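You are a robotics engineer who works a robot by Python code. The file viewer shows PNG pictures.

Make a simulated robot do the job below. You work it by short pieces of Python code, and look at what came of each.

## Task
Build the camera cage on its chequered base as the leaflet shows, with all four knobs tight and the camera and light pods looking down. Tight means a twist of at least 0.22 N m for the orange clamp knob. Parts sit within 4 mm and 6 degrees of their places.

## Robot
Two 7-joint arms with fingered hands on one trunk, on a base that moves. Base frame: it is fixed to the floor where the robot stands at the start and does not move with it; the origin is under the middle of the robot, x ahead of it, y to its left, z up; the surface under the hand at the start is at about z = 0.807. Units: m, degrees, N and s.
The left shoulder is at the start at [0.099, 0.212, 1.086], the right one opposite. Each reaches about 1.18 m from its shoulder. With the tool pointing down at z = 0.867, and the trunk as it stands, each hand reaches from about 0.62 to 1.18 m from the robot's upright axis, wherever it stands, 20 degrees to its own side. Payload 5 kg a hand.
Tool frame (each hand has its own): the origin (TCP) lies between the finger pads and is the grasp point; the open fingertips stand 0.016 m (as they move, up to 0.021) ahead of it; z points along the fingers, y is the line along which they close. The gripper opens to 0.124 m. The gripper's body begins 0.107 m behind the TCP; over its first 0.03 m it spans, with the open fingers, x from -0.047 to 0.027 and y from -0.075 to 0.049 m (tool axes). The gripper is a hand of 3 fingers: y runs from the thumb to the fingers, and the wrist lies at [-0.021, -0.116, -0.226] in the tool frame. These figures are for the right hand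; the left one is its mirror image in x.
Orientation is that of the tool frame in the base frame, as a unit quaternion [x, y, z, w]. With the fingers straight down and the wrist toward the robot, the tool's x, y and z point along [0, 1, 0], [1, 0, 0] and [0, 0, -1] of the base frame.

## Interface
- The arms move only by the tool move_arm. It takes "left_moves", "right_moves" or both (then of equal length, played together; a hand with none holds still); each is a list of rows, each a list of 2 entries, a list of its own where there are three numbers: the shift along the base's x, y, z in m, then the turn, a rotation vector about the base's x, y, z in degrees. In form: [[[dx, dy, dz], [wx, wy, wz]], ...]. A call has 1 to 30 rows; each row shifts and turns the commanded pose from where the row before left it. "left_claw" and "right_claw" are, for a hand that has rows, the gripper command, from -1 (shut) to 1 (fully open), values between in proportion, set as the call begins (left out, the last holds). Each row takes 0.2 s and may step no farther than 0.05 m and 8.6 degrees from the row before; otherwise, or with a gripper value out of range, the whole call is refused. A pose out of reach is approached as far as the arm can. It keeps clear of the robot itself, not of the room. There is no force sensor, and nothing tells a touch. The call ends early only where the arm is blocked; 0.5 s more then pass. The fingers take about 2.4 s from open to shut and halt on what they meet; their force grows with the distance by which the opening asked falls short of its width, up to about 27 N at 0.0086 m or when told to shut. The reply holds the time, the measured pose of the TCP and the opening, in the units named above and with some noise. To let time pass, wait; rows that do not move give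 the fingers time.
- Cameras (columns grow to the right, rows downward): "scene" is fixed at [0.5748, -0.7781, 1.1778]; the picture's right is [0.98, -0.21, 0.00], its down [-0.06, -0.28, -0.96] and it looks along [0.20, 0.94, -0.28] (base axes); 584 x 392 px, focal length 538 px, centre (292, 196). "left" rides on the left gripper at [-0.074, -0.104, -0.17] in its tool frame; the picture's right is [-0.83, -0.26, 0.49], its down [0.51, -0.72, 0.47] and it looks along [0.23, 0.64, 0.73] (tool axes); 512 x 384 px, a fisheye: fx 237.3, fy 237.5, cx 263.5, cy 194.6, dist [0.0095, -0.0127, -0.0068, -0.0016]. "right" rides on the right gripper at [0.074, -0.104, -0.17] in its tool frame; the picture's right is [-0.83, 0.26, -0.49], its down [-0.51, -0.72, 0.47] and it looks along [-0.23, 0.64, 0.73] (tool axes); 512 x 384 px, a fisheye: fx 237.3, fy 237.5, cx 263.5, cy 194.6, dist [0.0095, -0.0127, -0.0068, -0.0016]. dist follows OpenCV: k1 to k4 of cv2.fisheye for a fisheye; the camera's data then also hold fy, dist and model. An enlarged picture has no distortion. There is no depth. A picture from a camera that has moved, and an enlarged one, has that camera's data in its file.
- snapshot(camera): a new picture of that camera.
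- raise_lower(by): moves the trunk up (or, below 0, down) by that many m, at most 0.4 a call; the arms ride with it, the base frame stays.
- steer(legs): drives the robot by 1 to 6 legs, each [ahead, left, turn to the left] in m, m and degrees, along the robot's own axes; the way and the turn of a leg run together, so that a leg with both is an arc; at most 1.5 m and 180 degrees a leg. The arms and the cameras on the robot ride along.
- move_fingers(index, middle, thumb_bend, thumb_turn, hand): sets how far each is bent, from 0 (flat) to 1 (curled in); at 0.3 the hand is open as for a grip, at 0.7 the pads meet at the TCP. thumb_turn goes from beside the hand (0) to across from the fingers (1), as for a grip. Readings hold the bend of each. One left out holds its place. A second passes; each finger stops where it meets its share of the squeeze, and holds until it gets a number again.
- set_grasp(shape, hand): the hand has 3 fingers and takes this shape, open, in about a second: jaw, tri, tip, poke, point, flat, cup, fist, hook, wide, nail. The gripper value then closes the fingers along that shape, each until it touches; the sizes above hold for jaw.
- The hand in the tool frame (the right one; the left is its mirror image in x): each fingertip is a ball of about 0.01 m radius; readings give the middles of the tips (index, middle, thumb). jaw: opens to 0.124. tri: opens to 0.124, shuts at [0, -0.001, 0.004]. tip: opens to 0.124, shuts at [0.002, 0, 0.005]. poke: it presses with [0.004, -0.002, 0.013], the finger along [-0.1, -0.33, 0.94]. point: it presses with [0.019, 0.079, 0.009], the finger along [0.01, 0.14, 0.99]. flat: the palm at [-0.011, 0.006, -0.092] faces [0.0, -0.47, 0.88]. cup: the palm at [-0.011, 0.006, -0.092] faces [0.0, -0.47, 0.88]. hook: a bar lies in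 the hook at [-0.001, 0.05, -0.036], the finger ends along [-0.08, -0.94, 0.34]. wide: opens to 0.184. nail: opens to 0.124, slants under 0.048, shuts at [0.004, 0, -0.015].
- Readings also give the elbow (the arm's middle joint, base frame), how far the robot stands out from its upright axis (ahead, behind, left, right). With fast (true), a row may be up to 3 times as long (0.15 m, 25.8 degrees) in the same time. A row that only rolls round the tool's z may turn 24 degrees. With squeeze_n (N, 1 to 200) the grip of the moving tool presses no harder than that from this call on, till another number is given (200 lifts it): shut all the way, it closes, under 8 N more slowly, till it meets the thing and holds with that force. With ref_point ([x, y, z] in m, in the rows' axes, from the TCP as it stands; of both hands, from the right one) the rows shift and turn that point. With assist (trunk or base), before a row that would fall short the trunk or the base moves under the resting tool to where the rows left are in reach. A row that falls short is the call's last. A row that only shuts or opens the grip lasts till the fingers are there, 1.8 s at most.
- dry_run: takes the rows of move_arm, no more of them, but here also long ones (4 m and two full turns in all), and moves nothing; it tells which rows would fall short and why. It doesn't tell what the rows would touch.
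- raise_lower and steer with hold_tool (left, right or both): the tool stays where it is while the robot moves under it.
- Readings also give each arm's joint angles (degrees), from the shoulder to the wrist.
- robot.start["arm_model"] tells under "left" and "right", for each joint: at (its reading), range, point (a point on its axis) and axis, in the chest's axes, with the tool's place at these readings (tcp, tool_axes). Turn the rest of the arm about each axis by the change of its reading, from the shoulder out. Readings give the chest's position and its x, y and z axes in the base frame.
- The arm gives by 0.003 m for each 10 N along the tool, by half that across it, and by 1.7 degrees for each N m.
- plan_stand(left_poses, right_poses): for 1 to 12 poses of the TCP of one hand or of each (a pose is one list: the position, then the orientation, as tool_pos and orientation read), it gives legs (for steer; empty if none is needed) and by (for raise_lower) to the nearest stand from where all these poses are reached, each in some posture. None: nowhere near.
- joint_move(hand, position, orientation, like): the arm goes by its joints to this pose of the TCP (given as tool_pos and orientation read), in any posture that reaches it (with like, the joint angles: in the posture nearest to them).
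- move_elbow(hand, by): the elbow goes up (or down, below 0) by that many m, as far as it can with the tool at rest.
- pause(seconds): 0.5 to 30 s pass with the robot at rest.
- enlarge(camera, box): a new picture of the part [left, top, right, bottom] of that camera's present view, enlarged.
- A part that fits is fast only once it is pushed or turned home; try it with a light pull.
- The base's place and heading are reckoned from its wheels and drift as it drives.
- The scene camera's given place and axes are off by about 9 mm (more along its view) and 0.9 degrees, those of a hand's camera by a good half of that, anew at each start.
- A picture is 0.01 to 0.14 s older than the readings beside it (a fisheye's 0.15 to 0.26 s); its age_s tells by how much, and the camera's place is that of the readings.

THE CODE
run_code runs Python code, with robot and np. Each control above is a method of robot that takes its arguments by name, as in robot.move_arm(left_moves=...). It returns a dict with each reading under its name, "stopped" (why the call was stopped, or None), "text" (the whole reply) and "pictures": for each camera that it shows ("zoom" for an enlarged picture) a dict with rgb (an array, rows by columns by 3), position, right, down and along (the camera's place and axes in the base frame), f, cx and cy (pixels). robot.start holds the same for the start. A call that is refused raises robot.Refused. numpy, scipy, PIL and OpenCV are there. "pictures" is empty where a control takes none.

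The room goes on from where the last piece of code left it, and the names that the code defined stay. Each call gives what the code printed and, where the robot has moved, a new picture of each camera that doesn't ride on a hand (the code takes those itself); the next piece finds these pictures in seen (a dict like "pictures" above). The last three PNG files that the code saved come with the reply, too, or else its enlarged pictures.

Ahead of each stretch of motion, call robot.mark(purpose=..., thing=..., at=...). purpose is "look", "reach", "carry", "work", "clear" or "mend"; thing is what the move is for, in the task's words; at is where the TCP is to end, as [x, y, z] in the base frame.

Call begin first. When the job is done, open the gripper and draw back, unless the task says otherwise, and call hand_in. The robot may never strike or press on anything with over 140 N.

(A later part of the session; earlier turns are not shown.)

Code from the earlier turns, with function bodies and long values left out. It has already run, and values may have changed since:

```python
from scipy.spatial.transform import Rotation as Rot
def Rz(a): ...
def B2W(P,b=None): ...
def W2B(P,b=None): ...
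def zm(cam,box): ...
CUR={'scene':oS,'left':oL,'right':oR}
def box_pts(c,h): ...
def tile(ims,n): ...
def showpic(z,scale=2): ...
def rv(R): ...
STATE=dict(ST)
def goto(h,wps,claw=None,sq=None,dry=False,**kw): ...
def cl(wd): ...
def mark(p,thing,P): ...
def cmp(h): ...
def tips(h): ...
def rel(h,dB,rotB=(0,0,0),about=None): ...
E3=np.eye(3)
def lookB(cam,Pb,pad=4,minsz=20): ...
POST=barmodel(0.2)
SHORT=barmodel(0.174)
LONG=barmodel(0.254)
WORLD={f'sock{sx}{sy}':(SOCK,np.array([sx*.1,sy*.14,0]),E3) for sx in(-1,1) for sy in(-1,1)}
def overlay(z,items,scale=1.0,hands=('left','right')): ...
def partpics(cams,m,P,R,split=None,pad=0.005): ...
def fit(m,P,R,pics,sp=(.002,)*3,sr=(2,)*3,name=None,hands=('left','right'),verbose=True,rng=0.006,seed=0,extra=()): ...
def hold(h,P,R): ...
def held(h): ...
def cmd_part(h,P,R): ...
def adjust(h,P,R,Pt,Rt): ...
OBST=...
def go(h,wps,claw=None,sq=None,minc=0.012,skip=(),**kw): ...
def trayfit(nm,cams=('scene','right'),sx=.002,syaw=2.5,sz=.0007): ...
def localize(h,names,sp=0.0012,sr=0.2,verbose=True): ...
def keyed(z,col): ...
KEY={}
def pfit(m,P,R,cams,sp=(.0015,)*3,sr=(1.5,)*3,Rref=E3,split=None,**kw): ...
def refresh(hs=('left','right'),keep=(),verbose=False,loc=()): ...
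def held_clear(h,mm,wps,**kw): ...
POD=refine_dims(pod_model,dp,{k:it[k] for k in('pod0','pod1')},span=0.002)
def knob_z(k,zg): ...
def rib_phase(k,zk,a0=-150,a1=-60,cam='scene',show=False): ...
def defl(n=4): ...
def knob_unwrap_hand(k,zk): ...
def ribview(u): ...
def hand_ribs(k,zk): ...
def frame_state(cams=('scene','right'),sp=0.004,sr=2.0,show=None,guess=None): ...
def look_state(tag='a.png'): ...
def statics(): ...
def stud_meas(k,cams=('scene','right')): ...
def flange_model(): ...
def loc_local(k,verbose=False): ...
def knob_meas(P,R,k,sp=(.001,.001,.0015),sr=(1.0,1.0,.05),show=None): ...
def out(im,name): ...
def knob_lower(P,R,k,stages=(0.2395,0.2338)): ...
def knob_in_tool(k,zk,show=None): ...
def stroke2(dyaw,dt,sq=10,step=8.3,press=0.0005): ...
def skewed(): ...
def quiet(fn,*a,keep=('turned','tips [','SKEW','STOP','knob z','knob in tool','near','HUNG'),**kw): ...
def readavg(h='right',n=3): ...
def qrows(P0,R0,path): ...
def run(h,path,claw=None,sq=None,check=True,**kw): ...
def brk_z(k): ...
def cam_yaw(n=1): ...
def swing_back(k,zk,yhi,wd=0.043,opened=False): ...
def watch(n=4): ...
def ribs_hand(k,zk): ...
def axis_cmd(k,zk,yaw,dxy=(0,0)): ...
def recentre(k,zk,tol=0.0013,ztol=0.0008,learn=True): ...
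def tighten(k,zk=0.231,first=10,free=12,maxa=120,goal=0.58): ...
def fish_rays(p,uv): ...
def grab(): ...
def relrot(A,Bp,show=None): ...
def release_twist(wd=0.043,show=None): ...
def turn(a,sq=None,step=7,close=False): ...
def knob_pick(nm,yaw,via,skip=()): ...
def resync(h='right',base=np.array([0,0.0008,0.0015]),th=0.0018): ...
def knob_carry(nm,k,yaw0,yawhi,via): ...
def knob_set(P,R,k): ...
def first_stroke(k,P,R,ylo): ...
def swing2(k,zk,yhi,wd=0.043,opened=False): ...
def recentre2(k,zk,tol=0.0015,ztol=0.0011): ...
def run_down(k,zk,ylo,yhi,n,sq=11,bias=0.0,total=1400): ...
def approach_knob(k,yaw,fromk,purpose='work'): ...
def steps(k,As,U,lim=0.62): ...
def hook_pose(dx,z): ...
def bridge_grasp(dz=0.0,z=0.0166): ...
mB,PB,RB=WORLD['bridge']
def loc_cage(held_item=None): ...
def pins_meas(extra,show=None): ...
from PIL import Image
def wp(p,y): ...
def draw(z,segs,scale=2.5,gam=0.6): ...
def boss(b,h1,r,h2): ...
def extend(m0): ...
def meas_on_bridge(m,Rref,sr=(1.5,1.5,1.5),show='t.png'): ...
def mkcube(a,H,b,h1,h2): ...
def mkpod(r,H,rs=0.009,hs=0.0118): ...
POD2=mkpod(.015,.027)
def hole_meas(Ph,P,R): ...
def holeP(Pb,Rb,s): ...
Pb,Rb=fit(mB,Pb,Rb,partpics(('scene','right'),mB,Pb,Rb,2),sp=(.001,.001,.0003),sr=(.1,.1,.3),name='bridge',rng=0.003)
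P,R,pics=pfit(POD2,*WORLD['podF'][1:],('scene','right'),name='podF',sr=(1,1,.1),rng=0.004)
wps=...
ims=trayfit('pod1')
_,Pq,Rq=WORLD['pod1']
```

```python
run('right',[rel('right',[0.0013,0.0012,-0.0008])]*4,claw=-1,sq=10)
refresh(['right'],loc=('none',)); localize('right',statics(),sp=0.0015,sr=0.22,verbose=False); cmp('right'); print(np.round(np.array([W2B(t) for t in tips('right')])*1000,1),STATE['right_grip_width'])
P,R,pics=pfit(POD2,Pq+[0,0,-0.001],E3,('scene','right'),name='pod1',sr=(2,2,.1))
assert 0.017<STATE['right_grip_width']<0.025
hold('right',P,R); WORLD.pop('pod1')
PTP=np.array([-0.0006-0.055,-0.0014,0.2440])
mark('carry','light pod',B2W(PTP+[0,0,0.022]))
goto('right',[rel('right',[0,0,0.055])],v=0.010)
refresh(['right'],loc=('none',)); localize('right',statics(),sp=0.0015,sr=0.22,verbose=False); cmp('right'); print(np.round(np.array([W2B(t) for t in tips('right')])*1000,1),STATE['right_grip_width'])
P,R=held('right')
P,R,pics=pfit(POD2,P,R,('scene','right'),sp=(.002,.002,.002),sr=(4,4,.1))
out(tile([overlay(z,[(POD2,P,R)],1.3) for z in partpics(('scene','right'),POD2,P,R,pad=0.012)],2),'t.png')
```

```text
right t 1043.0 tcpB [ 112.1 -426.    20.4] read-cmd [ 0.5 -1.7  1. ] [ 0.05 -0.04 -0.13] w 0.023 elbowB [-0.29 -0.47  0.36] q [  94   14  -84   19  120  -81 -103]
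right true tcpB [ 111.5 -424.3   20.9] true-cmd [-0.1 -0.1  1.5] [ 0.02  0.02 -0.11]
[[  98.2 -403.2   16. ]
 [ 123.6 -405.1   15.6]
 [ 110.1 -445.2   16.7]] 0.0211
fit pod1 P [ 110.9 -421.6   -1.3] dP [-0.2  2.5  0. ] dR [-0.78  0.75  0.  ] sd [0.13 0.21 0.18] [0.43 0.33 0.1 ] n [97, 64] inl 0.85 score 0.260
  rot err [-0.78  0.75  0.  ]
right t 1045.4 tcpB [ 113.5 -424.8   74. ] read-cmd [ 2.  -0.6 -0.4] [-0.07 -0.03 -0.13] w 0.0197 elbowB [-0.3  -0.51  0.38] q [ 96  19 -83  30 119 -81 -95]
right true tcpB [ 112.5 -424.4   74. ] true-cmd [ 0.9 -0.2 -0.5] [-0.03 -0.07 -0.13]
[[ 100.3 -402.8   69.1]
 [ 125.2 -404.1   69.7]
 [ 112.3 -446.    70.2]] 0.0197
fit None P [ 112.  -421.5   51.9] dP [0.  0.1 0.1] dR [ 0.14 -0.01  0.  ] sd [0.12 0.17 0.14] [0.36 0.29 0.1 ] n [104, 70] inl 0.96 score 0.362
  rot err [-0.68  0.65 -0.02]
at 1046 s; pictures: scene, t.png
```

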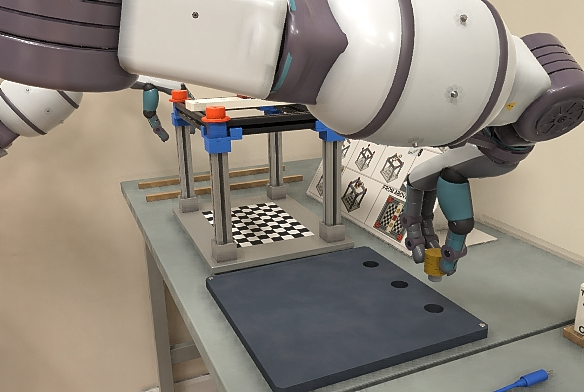

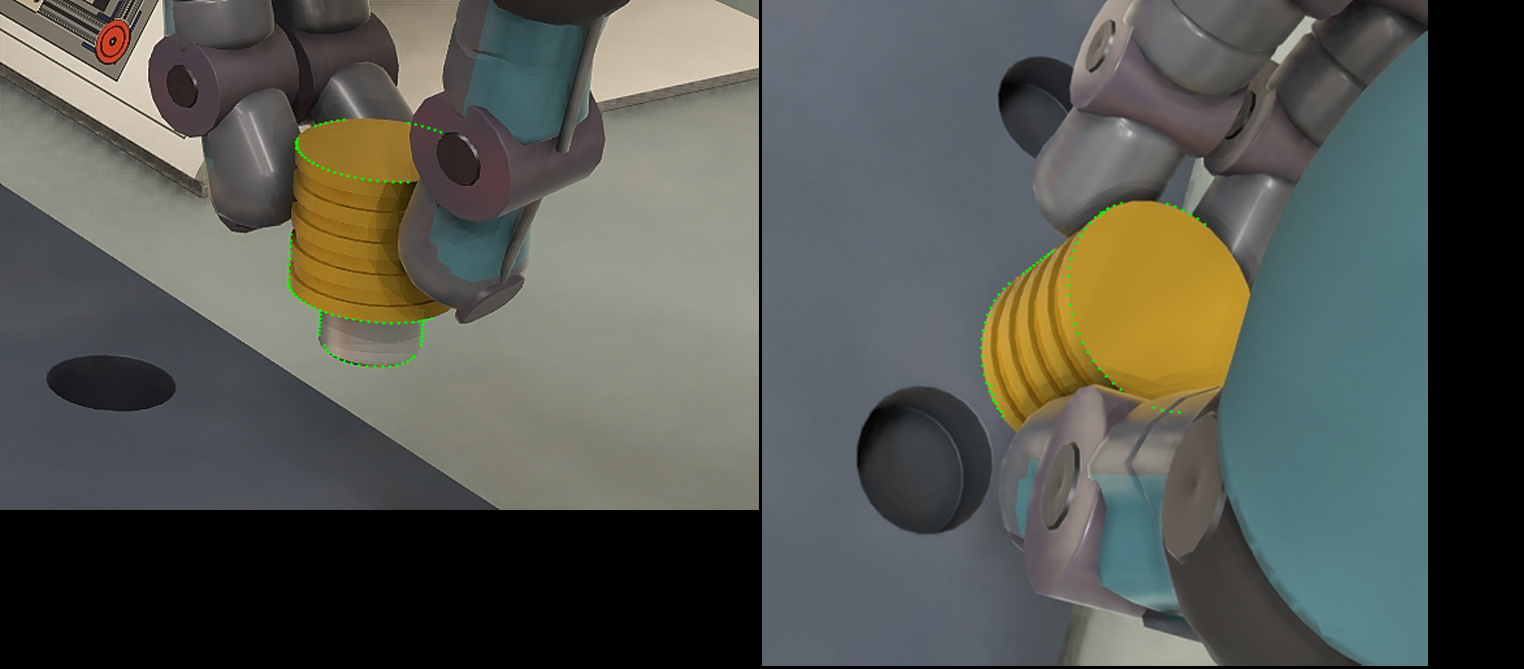

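```python
hold('right',P,R)
wps=[cmd_part('right',np.array([0.09,-0.385,0.18]),R),cmd_part('right',np.array([-0.045,-0.235,0.295]),E3),cmd_part('right',np.array([-0.057,-0.03,0.295]),E3),cmd_part('right',PTP+[0,0,0.0195],E3)]
assert held_clear('right',POD2,wps)>0.005
go('right',wps,minc=0.02)
P,R,Pb,Rb=meas_on_bridge(POD2,E3,sr=(2,2,.1)); print('tip',np.round((P+R@[0,0,-0.0118])*1000,1),'hole',np.round(holeP(Pb,Rb,-1)*1000,1))
```

```text
held clear (np.float64(0.0083), 'bridge', array([-0.06, -0.  ,  0.29]))
 sim 19 rows q [110  16 -88  88 109 -59 -34] err 0.0000 margin 32 elbow [-0.28 -0.49  0.49] [('cube', (0.08, 'hand')), ('bridge', (0.107, 'hand')), ('podF', (0.117, 'hand'))]
right t 1050.1 tcpB [-55.2  -2.2 286.2] read-cmd [1.  2.1 0.2] [-0.25 -0.02 -0.01] w 0.0204 elbowB [-0.28 -0.49  0.5 ] q [112  16 -90  88 110 -58 -34]
corners 36
right true tcpB [-56.2  -3.4 284.7] true-cmd [ 0.   1.  -1.4] [ 0.19 -0.16 -0.07]
fit bridge P [ -0.9  -2.5 230.7] dP [-0.3 -1.1  0.2] dR [0.1  0.04 0.06] sd [0.07 0.06 0.06] [0.08 0.03 0.04] n [138, 167, 135, 181] inl 0.75 score 0.336
fit None P [-56.3  -0.8 263.7] dP [ 0.1 -0.6  1. ] dR [0.91 1.19 0.  ] sd [0.08 0.18 0.09] [0.4  0.25 0.1 ] n [125, 61] inl 0.89 score 0.365
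  rot err [1.14 1.11 0.04]
tip [-56.6  -0.6 251.9] hole [-55.8  -2.7 243.7]
at 1051 s; pictures: scene, t.png
```

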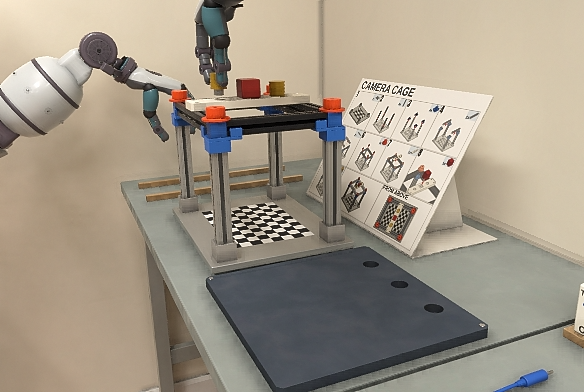

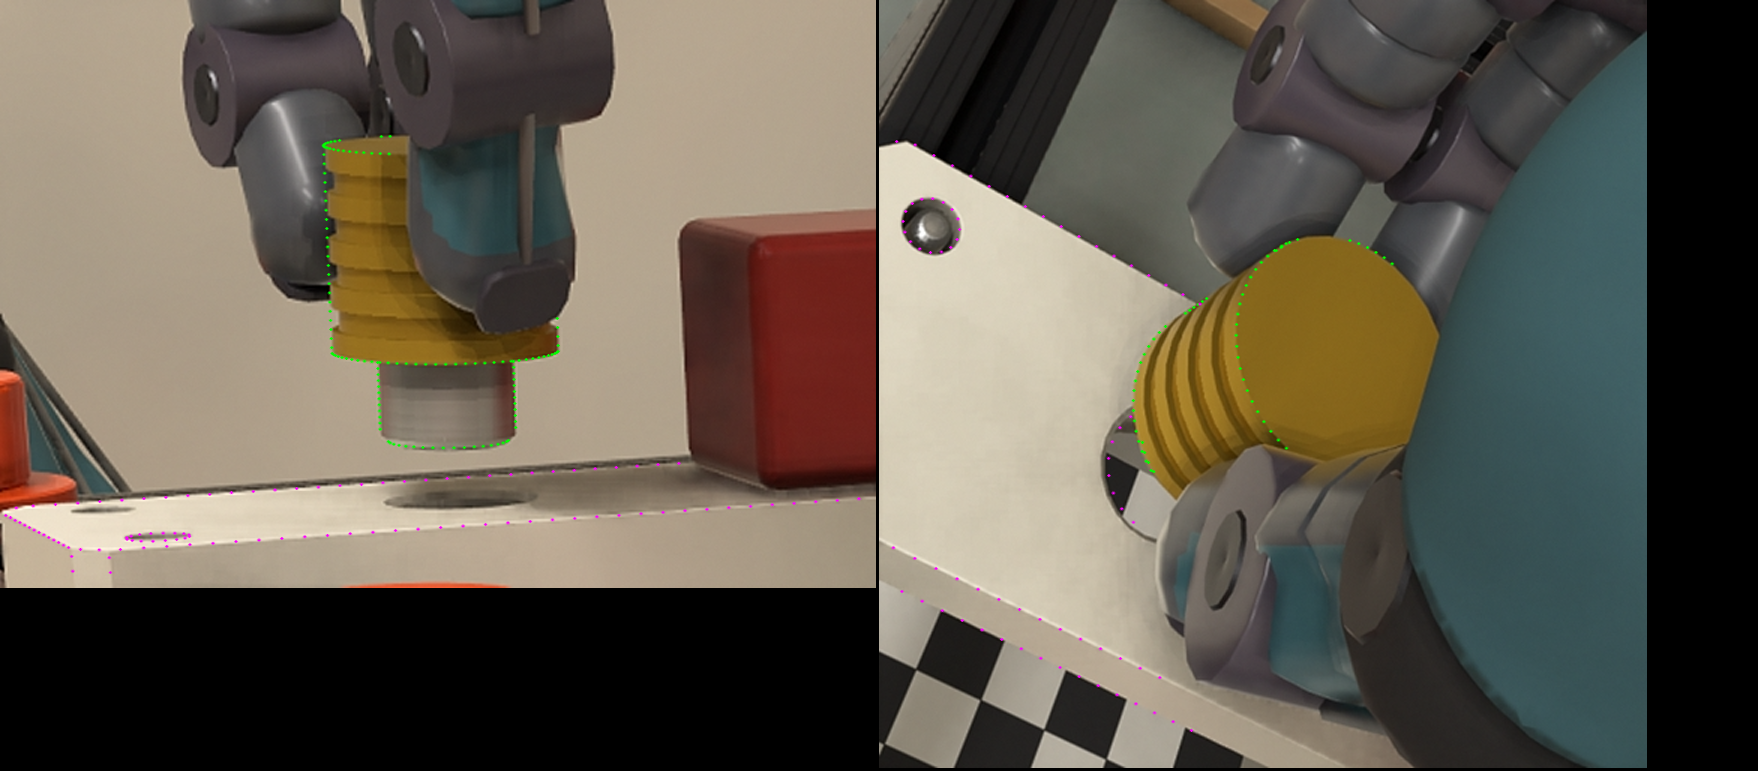

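```python
hold('right',P,R); Ph=holeP(Pb,Rb,-1)
Rt=Rot.from_rotvec(np.radians([0.25,0.2,0])).as_matrix()@Rz(np.degrees(rv(R))[2])
goto('right',[adjust('right',P,R,np.array([Ph[0],Ph[1]+0.0003,0.2572]),Rt)],v=0.004)
P,R,Pb,Rb=meas_on_bridge(POD2,E3,sr=(1,1,.1)); print('tip',np.round((P+R@[0,0,-0.0118])*1000,1),'hole',np.round(holeP(Pb,Rb,-1)*1000,1))
```

```text
right t 1051.6 tcpB [-56.   -5.2 280.9] read-cmd [0.1 0.4 1.3] [-0.01  0.19 -0.14] w 0.0215 elbowB [-0.28 -0.49  0.5 ] q [112  16 -90  88 110 -58 -34]
corners 30
right true tcpB [-56.6  -5.6 280.1] true-cmd [-0.5  0.   0.4] [ 0.17  0.16 -0.1 ]
fit bridge P [ -0.8  -1.8 230.7] dP [-0.2 -0.4  0.2] dR [0.09 0.01 0.06] sd [0.07 0.06 0.05] [0.08 0.03 0.04] n [138, 168, 132, 169] inl 0.80 score 0.334
fit None P [-56.7  -3.1 258.6] dP [-0.2  0.2 -0.5] dR [ 0.2   0.03 -0.  ] sd [0.08 0.16 0.08] [0.35 0.24 0.1 ] n [130, 69] inl 0.92 score 0.361
  rot err [ 0.44  0.5  -0.  ]
tip [-56.8  -3.1 246.8] hole [-55.8  -2.1 243.7]
at 1052 s; pictures: scene, t.png
```

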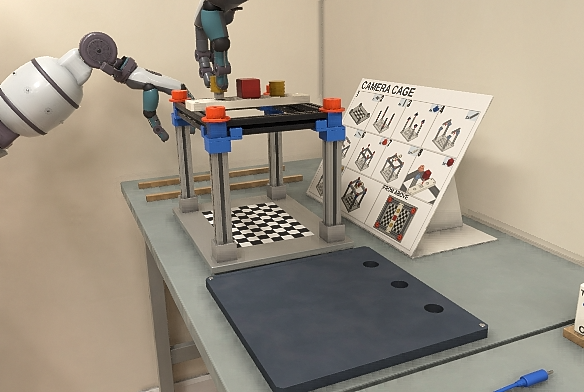

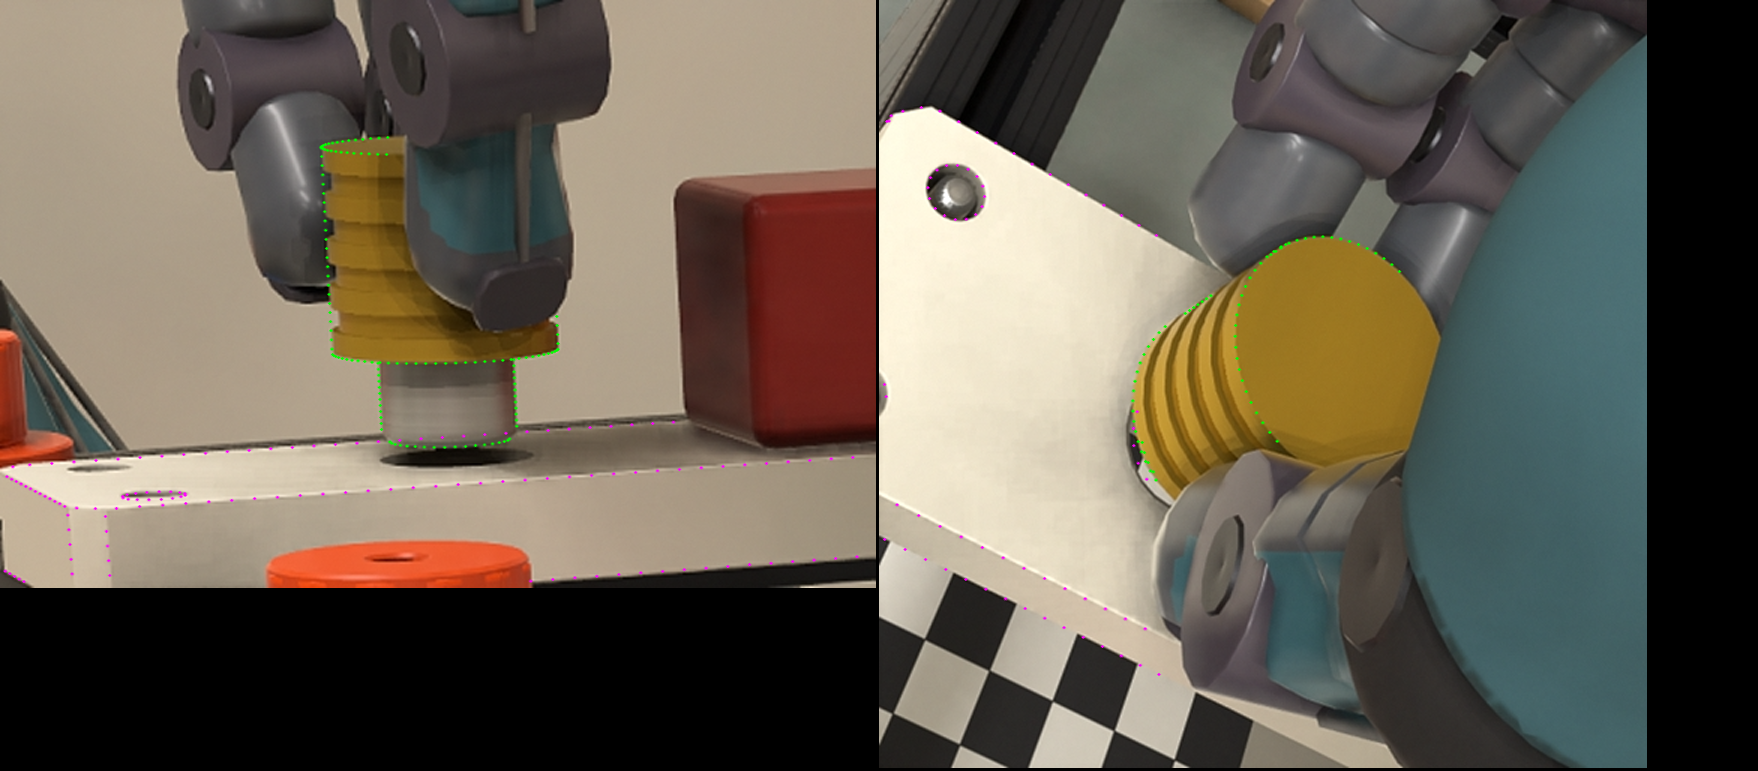

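```python
hold('right',P,R)
run('right',[rel('right',[0.0012,0.0012,-z]) for z in(0.001,0.003,0.0055,0.008)])
P,R,Pb,Rb=meas_on_bridge(POD2,E3,sr=(1,1,.1)); print('tip',np.round((P+R@[0,0,-0.0118])*1000,1),'hole',np.round(holeP(Pb,Rb,-1)*1000,1))
```

```text
right t 1053.1 tcpB [-55.4  -4.  272.4] read-cmd [-0.6  0.4  0.8] [ 0.    0.31 -0.14] w 0.0213 elbowB [-0.28 -0.49  0.5 ] q [111  16 -90  88 109 -57 -34]
corners 30
right true tcpB [-56.1  -4.2 271.8] true-cmd [-1.2  0.2  0.2] [ 0.23  0.13 -0.1 ]
fit bridge P [ -1.   -2.2 230.6] dP [-0.4 -0.8  0.1] dR [0.1  0.03 0.07] sd [0.07 0.06 0.06] [0.08 0.03 0.04] n [138, 162, 130, 163] inl 0.77 score 0.331
fit None P [-56.   -2.3 250.9] dP [ 0.2 -0.5  0.5] dR [-0.25 -0.69 -0.  ] sd [0.09 0.17 0.08] [0.36 0.26 0.1 ] n [103, 67] inl 0.94 score 0.333
  rot err [ 0.25 -0.22 -0.  ]
tip [-55.9  -2.3 239.1] hole [-56.   -2.4 243.7]
at 1054 s; pictures: scene, t.png
```

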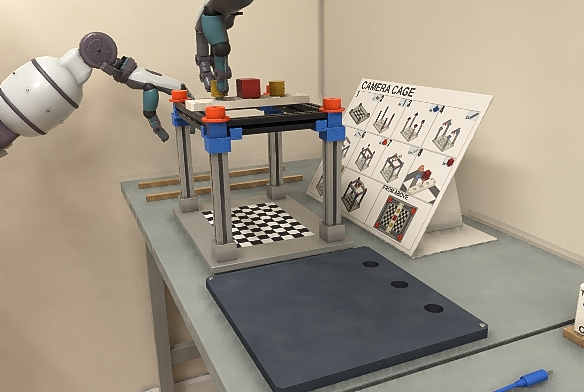

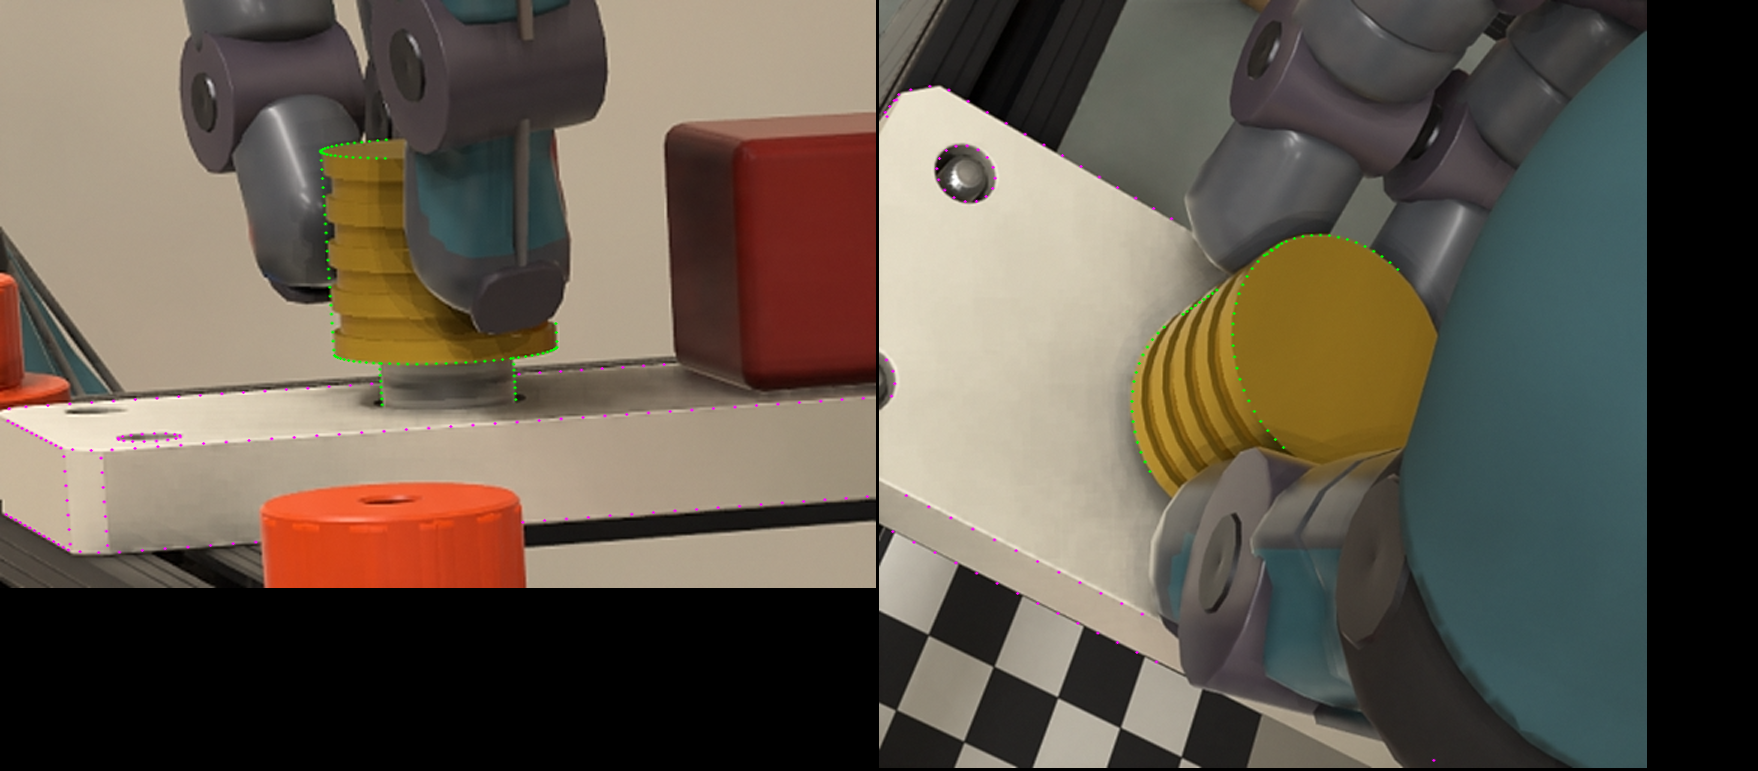

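```python
hold('right',P,R)
run('right',[rel('right',[0.0004*z/0.008,0.0014*z/0.008,-z]) for z in(0.003,0.006,0.008)])
P,R,Pb,Rb=meas_on_bridge(POD2,E3,sr=(1,1,.1)); print('tip',np.round((P+R@[0,0,-0.0118])*1000,1),'hole',np.round(holeP(Pb,Rb,-1)*1000,1))
```

```text
right t 1054.7 tcpB [-54.9  -2.3 266.4] read-cmd [-0.6  0.7  2.8] [-0.01  0.19 -0.14] w 0.0213 elbowB [-0.28 -0.49  0.49] q [110  16 -90  88 108 -57 -34]
corners 30
right true tcpB [-55.1  -2.9 265.6] true-cmd [-0.7  0.1  2. ] [ 0.25  0.36 -0.04]
fit bridge P [ -0.6  -1.1 230.7] dP [-0.   0.3  0.2] dR [ 0.07 -0.02 -0.39] sd [0.08 0.07 0.05] [0.08 0.03 0.04] n [137, 158, 128, 157] inl 0.74 score 0.310
fit None P [-54.7  -0.4 244.1] dP [ 0.4  0.6 -0.5] dR [-0.18 -0.25 -0.  ] sd [0.13 0.19 0.1 ] [0.4  0.35 0.1 ] n [84, 63] inl 0.80 score 0.282
  rot err [ 0.09 -0.24  0.06]
tip [-54.6  -0.4 232.3] hole [-55.6  -0.9 243.7]
at 1055 s; pictures: scene, t.png
```

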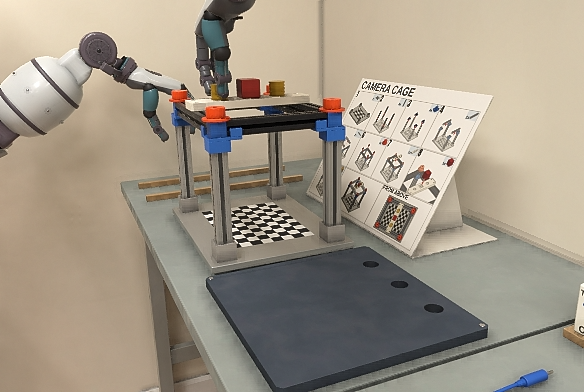

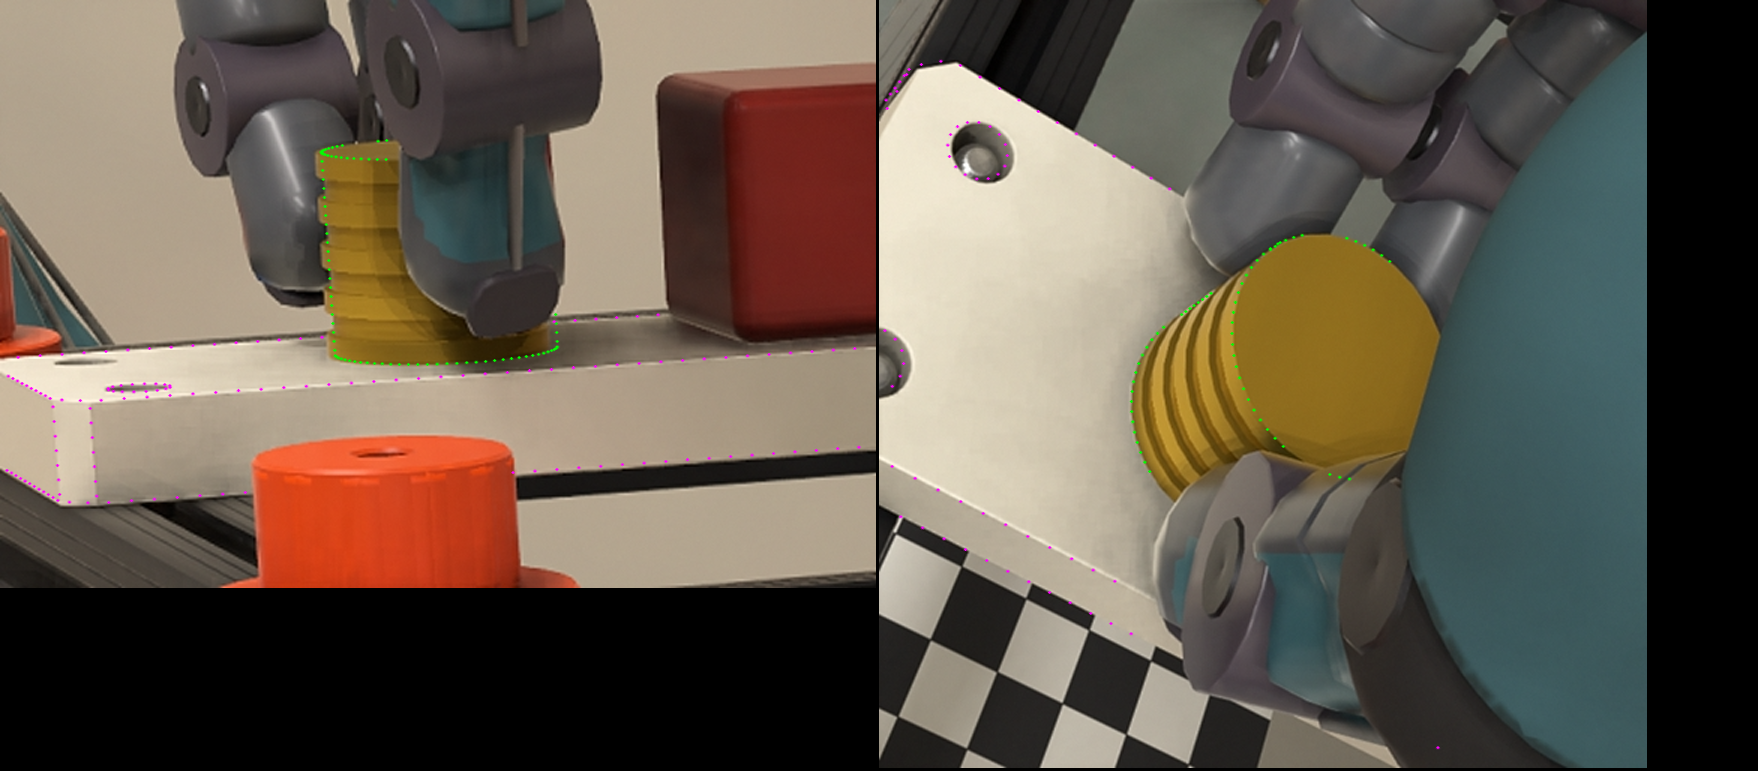

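```python
WORLD['podN']=(POD2,np.array([-0.0552,-0.0008,0.2442]),E3)
fin=wp([0.04,-0.29,0.36],90)
mark('clear','light pod',fin[0])
run('right',[rel('right',[0,0,0.001])]*3,claw=cl(0.040))
goto('right',[rel('right',[0,0,0.052])],v=0.018)
go('right',[wp([-0.045,-0.06,0.345],90),fin],claw=1,minc=0.02)
refresh(['left','right'],loc=('none',)); print('corners',len(CUR['right']['idx']),len(CUR['left']['idx'])); cmp('right')
Image.fromarray(CUR['right']['pic']['rgb']).resize((1024,768)).save('r.png')
Image.fromarray(CUR['left']['pic']['rgb']).resize((1024,768)).save('l.png')
out(showpic(zm('scene',[150,60,370,208]),2.5),'s.png')
```

```text
right t 1056.9 tcpB [-53.7  -2.6 265.9] read-cmd [0.7 0.5 1.3] [-0.01  0.19 -0.14] w 0.0395 elbowB [-0.28 -0.49  0.5 ] q [110  16 -90  88 109 -57 -34]
right t 1058.4 tcpB [-53.9  -2.8 317.2] read-cmd [0.5 0.2 0.6] [ 0.1   0.18 -0.02] w 0.0395 elbowB [-0.28 -0.49  0.52] q [114  16 -88  88 111 -60 -33]
 sim 10 rows q [113  30 -83  70 121 -80 -60] err 0.0000 margin 35 elbow [-0.33 -0.59  0.52] [('cube', (0.114, 'hand')), ('podN', (0.116, 'hand')), ('bridge', (0.144, 'hand'))]
right t 1060.9 tcpB [  40.6 -290.8  361.2] read-cmd [-0.1 -0.6  3.2] [0.06 0.02 0.08] w 0.1166 elbowB [-0.34 -0.59  0.52] q [113  30 -83  70 121 -80 -61]
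corners 42 18
right true tcpB [  40.8 -290.3  361.2] true-cmd [ 0.1 -0.1  3.1] [ 0.06 -0.15  0.01]
at 1065 s; pictures: scene, r.png, l.png, s.png
```

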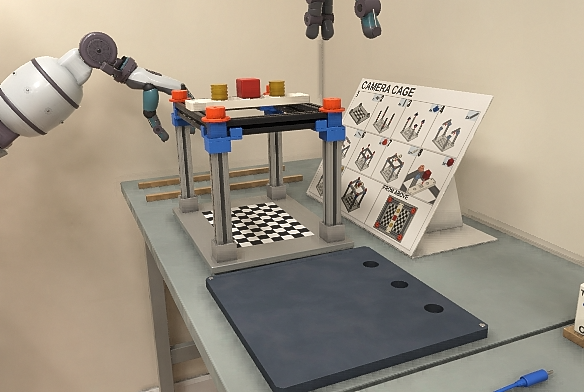

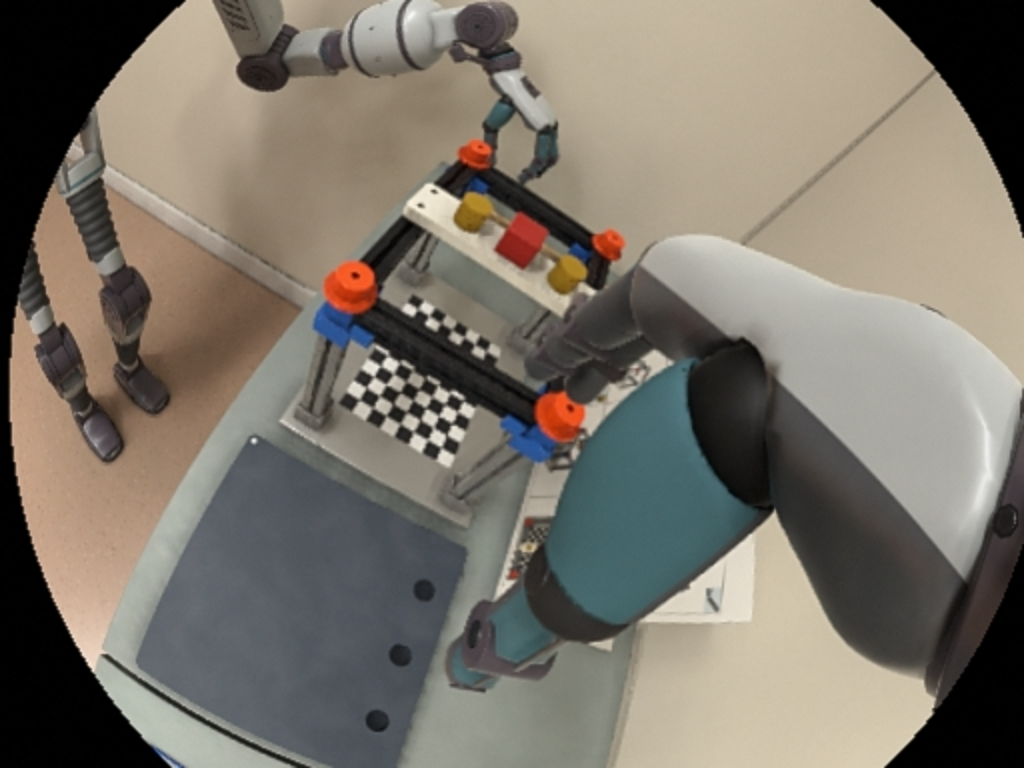

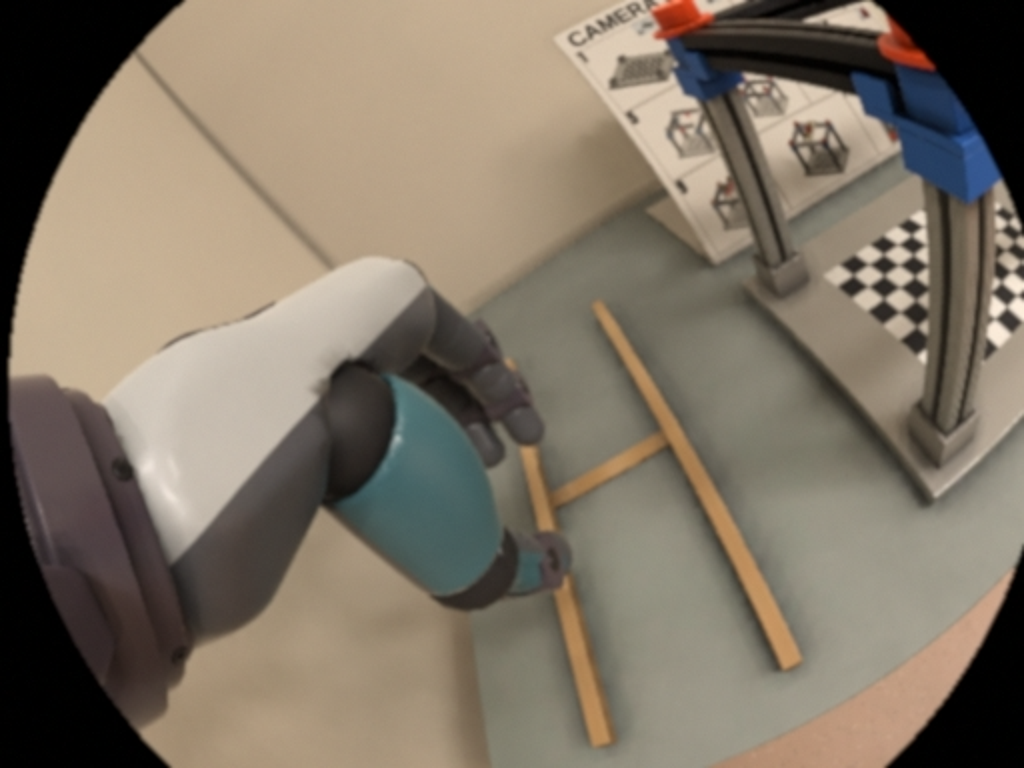

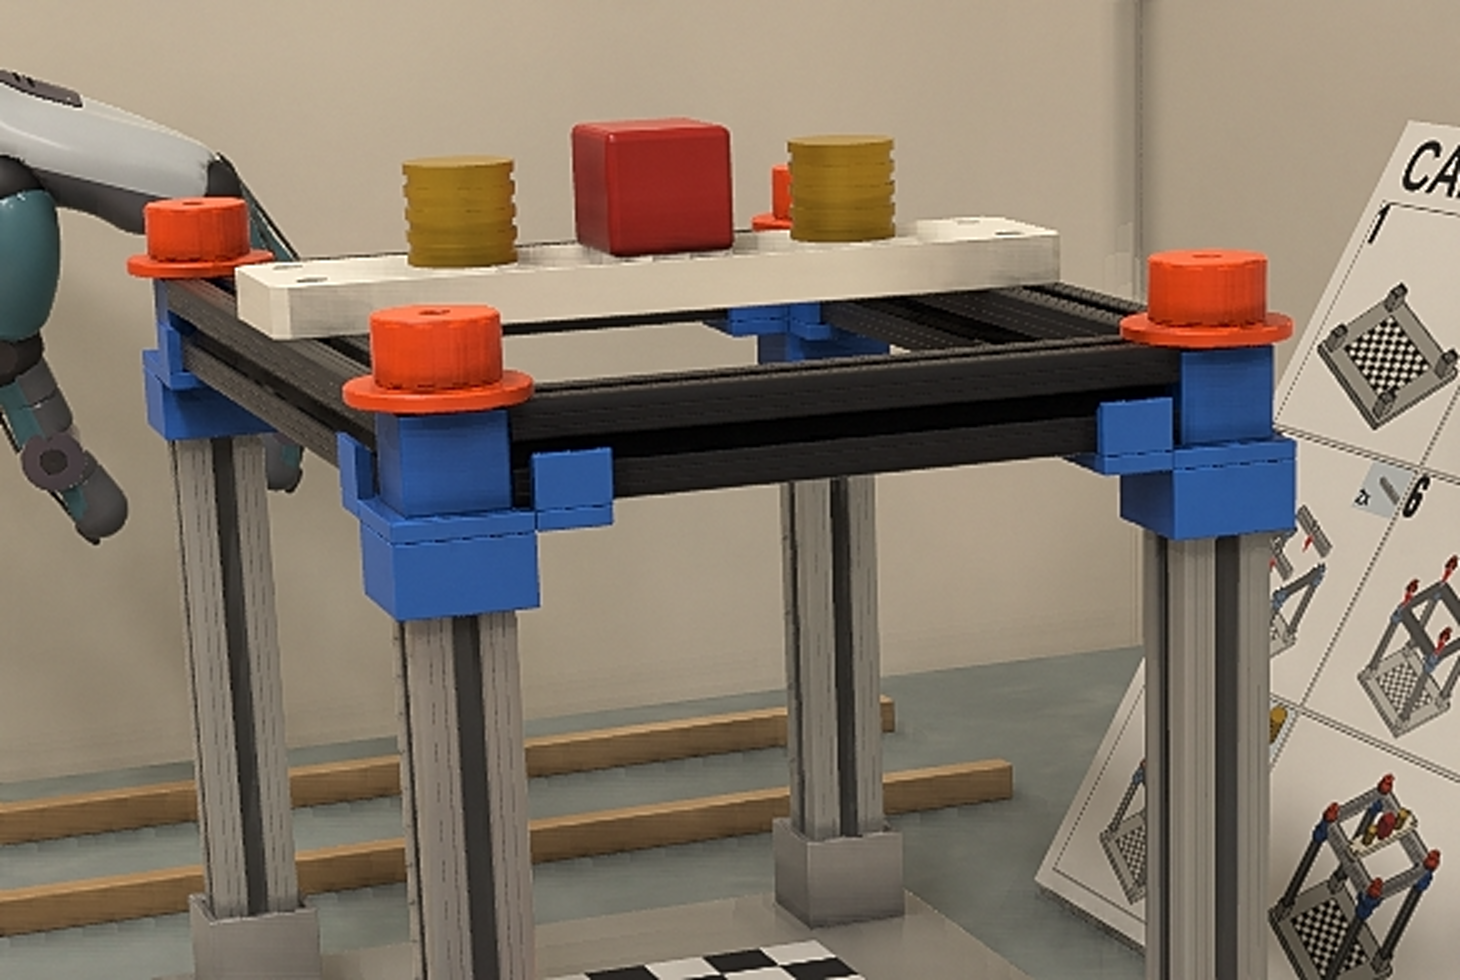

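```python
localize('right',[n for n in WORLD if n.startswith('sock')]+['postNR','postFR'],sp=0.001,sr=0.15,verbose=False); cmp('right')
NOM={'bridge':(0,0),'cube':(0,0),'podF':(.055,0),'podN':(-.055,0),'barR':(0,-.14),'barL':(0,.14),'barF':(.1,0),'barN':(-.1,0)}
for c,xy in dict(FR=(.1,-.14),FL=(.1,.14),NR=(-.1,-.14),NL=(-.1,.14)).items():
    for p in('post','brk','knob'): NOM[p+c]=xy
ims=[]
for nm,xy in NOM.items():
    m,P0,R0=WORLD[nm]
    pc=partpics(('scene','right'),m,P0,R0,split=2 if m in(POST,LONG,SHORT,mB) else None)
    if id(m) in KEY: pc=[keyed(z,KEY[id(m)]) for z in pc]
    try:
        P,R=fit(m,P0,R0,pc,sp=(.0012,.0012,.001),sr=(.7,.7,1 if not nm.startswith(('knob','pod')) else .05),name=nm,rng=0.004,verbose=False)
        print('%-7s off XY'%nm,np.round((P[:2]-xy)*1000,1),'z %.1f'%(P[2]*1000),'tilt %.1f'%np.degrees(np.arccos(np.abs(R[2]).max())),'dR',np.round(np.degrees(rv(R@R0.T)),1))
    except Exception as e: print(nm,'fail',e)
out(tile([showpic(zm('scene',b),1.5) for b in([335,70,500,181],[310,140,475,260])],2),'leaf.png')
z=lookB('right',box_pts(np.array([0,0,0.24]),[0.125,0.165,0.03]),2,12); out(showpic(z,2.2),'top.png')
```

```text
right true tcpB [  41.1 -290.9  361.9] true-cmd [ 0.5 -0.8  3.9] [ 0.13 -0.09  0.03]
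bridge  off XY [-0.7  0.7] z 230.5 tilt 0.5 dR [ 0.5  0.  -0.4]
cube    off XY [-0.9 -0.2] z 244.4 tilt 0.1 dR [ 0.1  0.  -0.9]
podF    off XY [0.5 1. ] z 243.8 tilt 0.1 dR [ 0.1 -0.   0. ]
podN    off XY [-0.2  1.3] z 244.0 tilt 0.1 dR [-0.1  0.  -0. ]
barR    off XY [0.3 0.5] z 217.5 tilt 0.3 dR [ 0.3 -0.   0.7]
barL    off XY [0.1 2.3] z 217.1 tilt 0.2 dR [0.2 0.  0.4]
barF    off XY [ 0.5 -1. ] z 217.2 tilt 0.3 dR [-0.   0.3  0.2]
barN    off XY [-0.3 -0.8] z 217.4 tilt 0.6 dR [-0.   0.6  0.4]
postFR  off XY [0.4 0.1] z 100.0 tilt 0.0 dR [-0.   0.  -2.5]
brkFR   off XY [0.  0.6] z 182.1 tilt 0.6 dR [-0.4  0.1 -2.7]
knobFR  off XY [0.3 0.7] z 230.6 tilt 0.3 dR [ 0.3 -0.  -0. ]
postFL  off XY [ 0.1 -0.4] z 100.0 tilt 0.2 dR [-0.1  0.1 -1. ]
brkFL   off XY [0.5 0.5] z 182.3 tilt 0.6 dR [ 0.4  0.2 -1.5]
knobFL  off XY [0.7 0.7] z 231.0 tilt 0.4 dR [-0.4 -0.  -0. ]
postNR  off XY [ 0. -0.] z 100.0 tilt 0.1 dR [-0.1  0.  -0.6]
brkNR   off XY [0. 0.] z 182.4 tilt 0.1 dR [ 0.2  0.1 -0. ]
knobNR  off XY [0.1 0.4] z 230.7 tilt 0.5 dR [ 0.5 -0.1  0. ]
postNL  off XY [-0.  -0.4] z 100.0 tilt 0.3 dR [-0.3  0.1 -0.6]
brkNL   off XY [0.5 1. ] z 181.9 tilt 0.2 dR [ 0.1  0.1 -1.5]
knobNL  off XY [0.1 1.4] z 230.7 tilt 0.3 dR [ 0.3 -0.1 -0. ]
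at 1094 s; pictures: leaf.png, top.png
```

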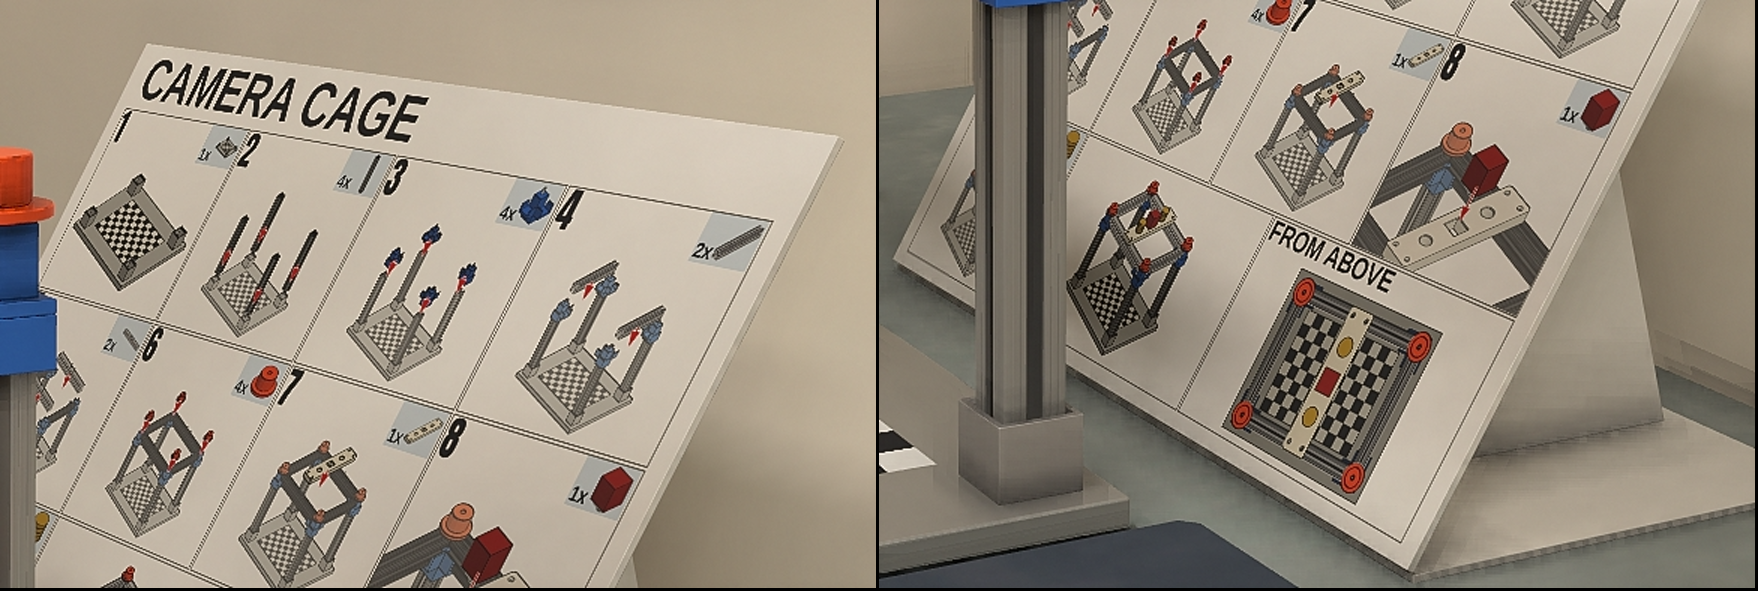

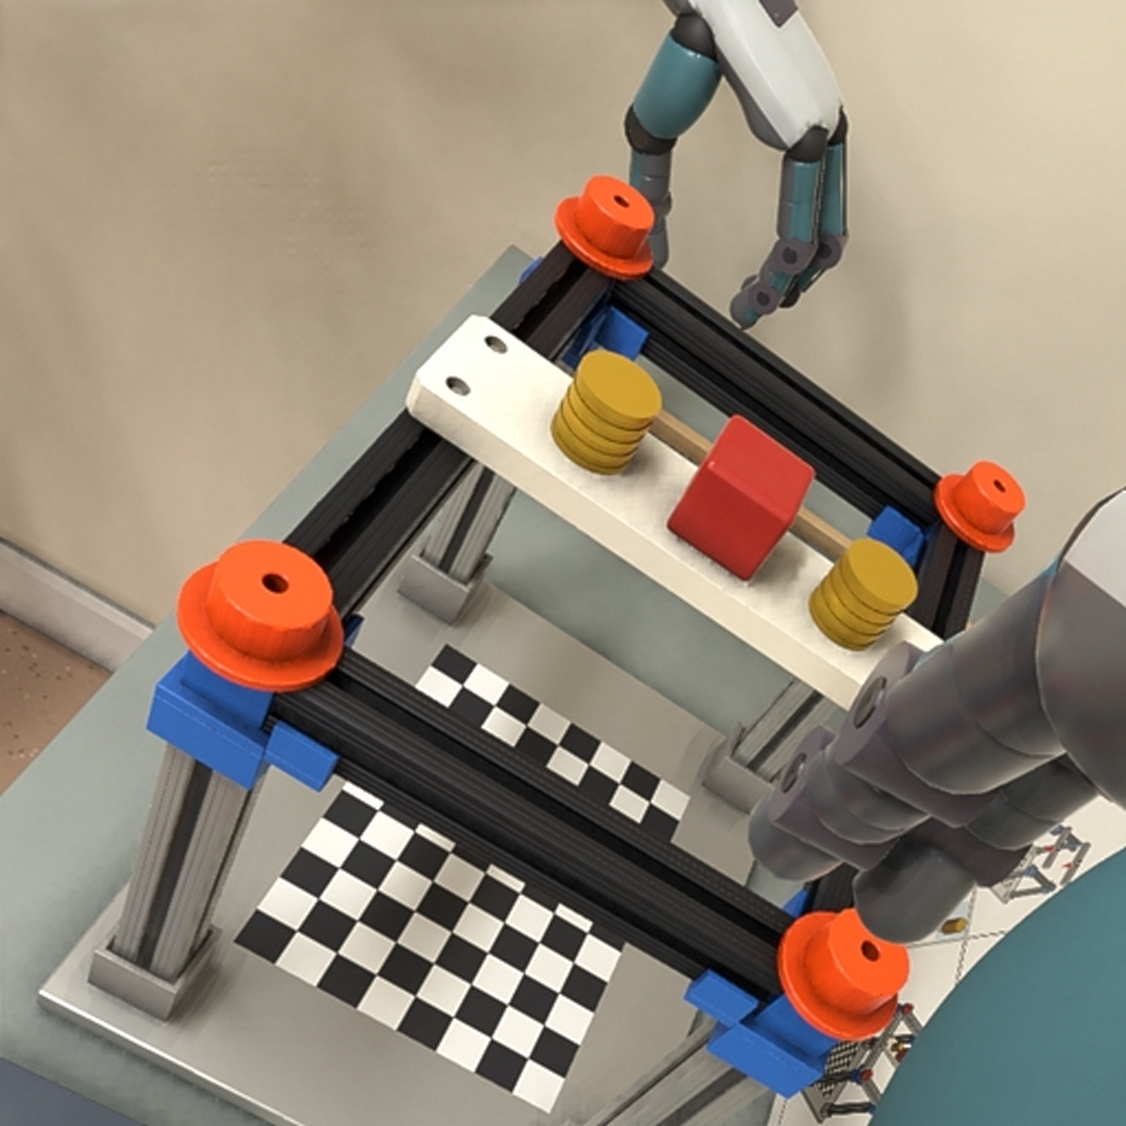

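```python
ims=[]
for nm in [p+c for c in('FR','FL','NR','NL') for p in('post','brk')]+['cube']:
    m,P0,R0=WORLD[nm]
    pc=partpics(('scene','right'),m,P0,R0,split=2 if m is POST else None)
    P,R=fit(m,P0,R0,pc,sp=(.001,.001,.001),sr=(.7,.7,3),name=nm,rng=0.004,verbose=False)
    k=np.argmin(np.abs(R[2])); yaw=(np.degrees(np.arctan2(R[1,k],R[0,k]))+45)%90-45
    print(nm,'yaw from square %.1f'%yaw)
    if nm=='brkFR': ims+=[overlay(z,[(m,P,R)],1.3) for z in pc]
out(tile(ims,2),'t.png')
```

```text
postFR yaw from square -2.9
brkFR yaw from square -1.9
postFL yaw from square -1.2
brkFL yaw from square -1.8
postNR yaw from square -0.6
brkNR yaw from square -1.0
postNL yaw from square -0.9
brkNL yaw from square -1.8
cube yaw from square -1.2
at 1105 s; pictures: t.png
```

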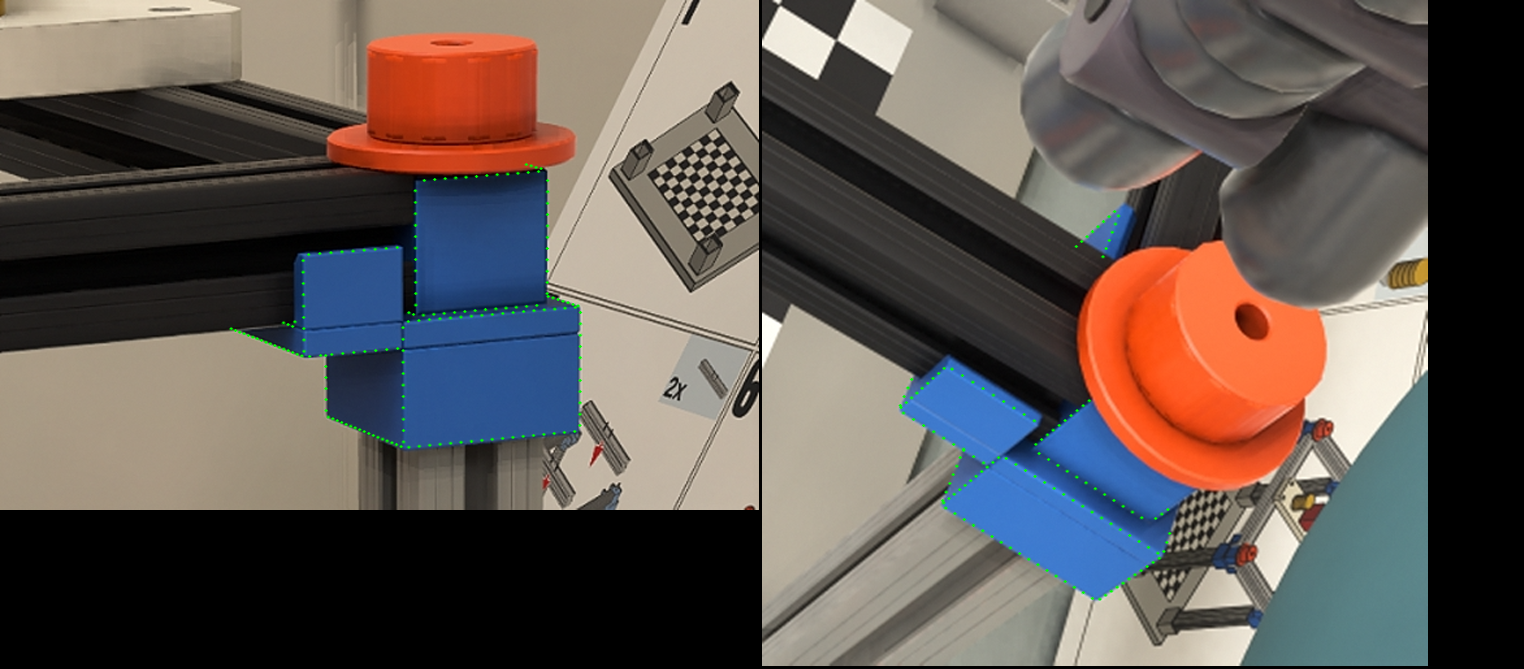

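Request:
hand_in()

```text
Handed in.
```

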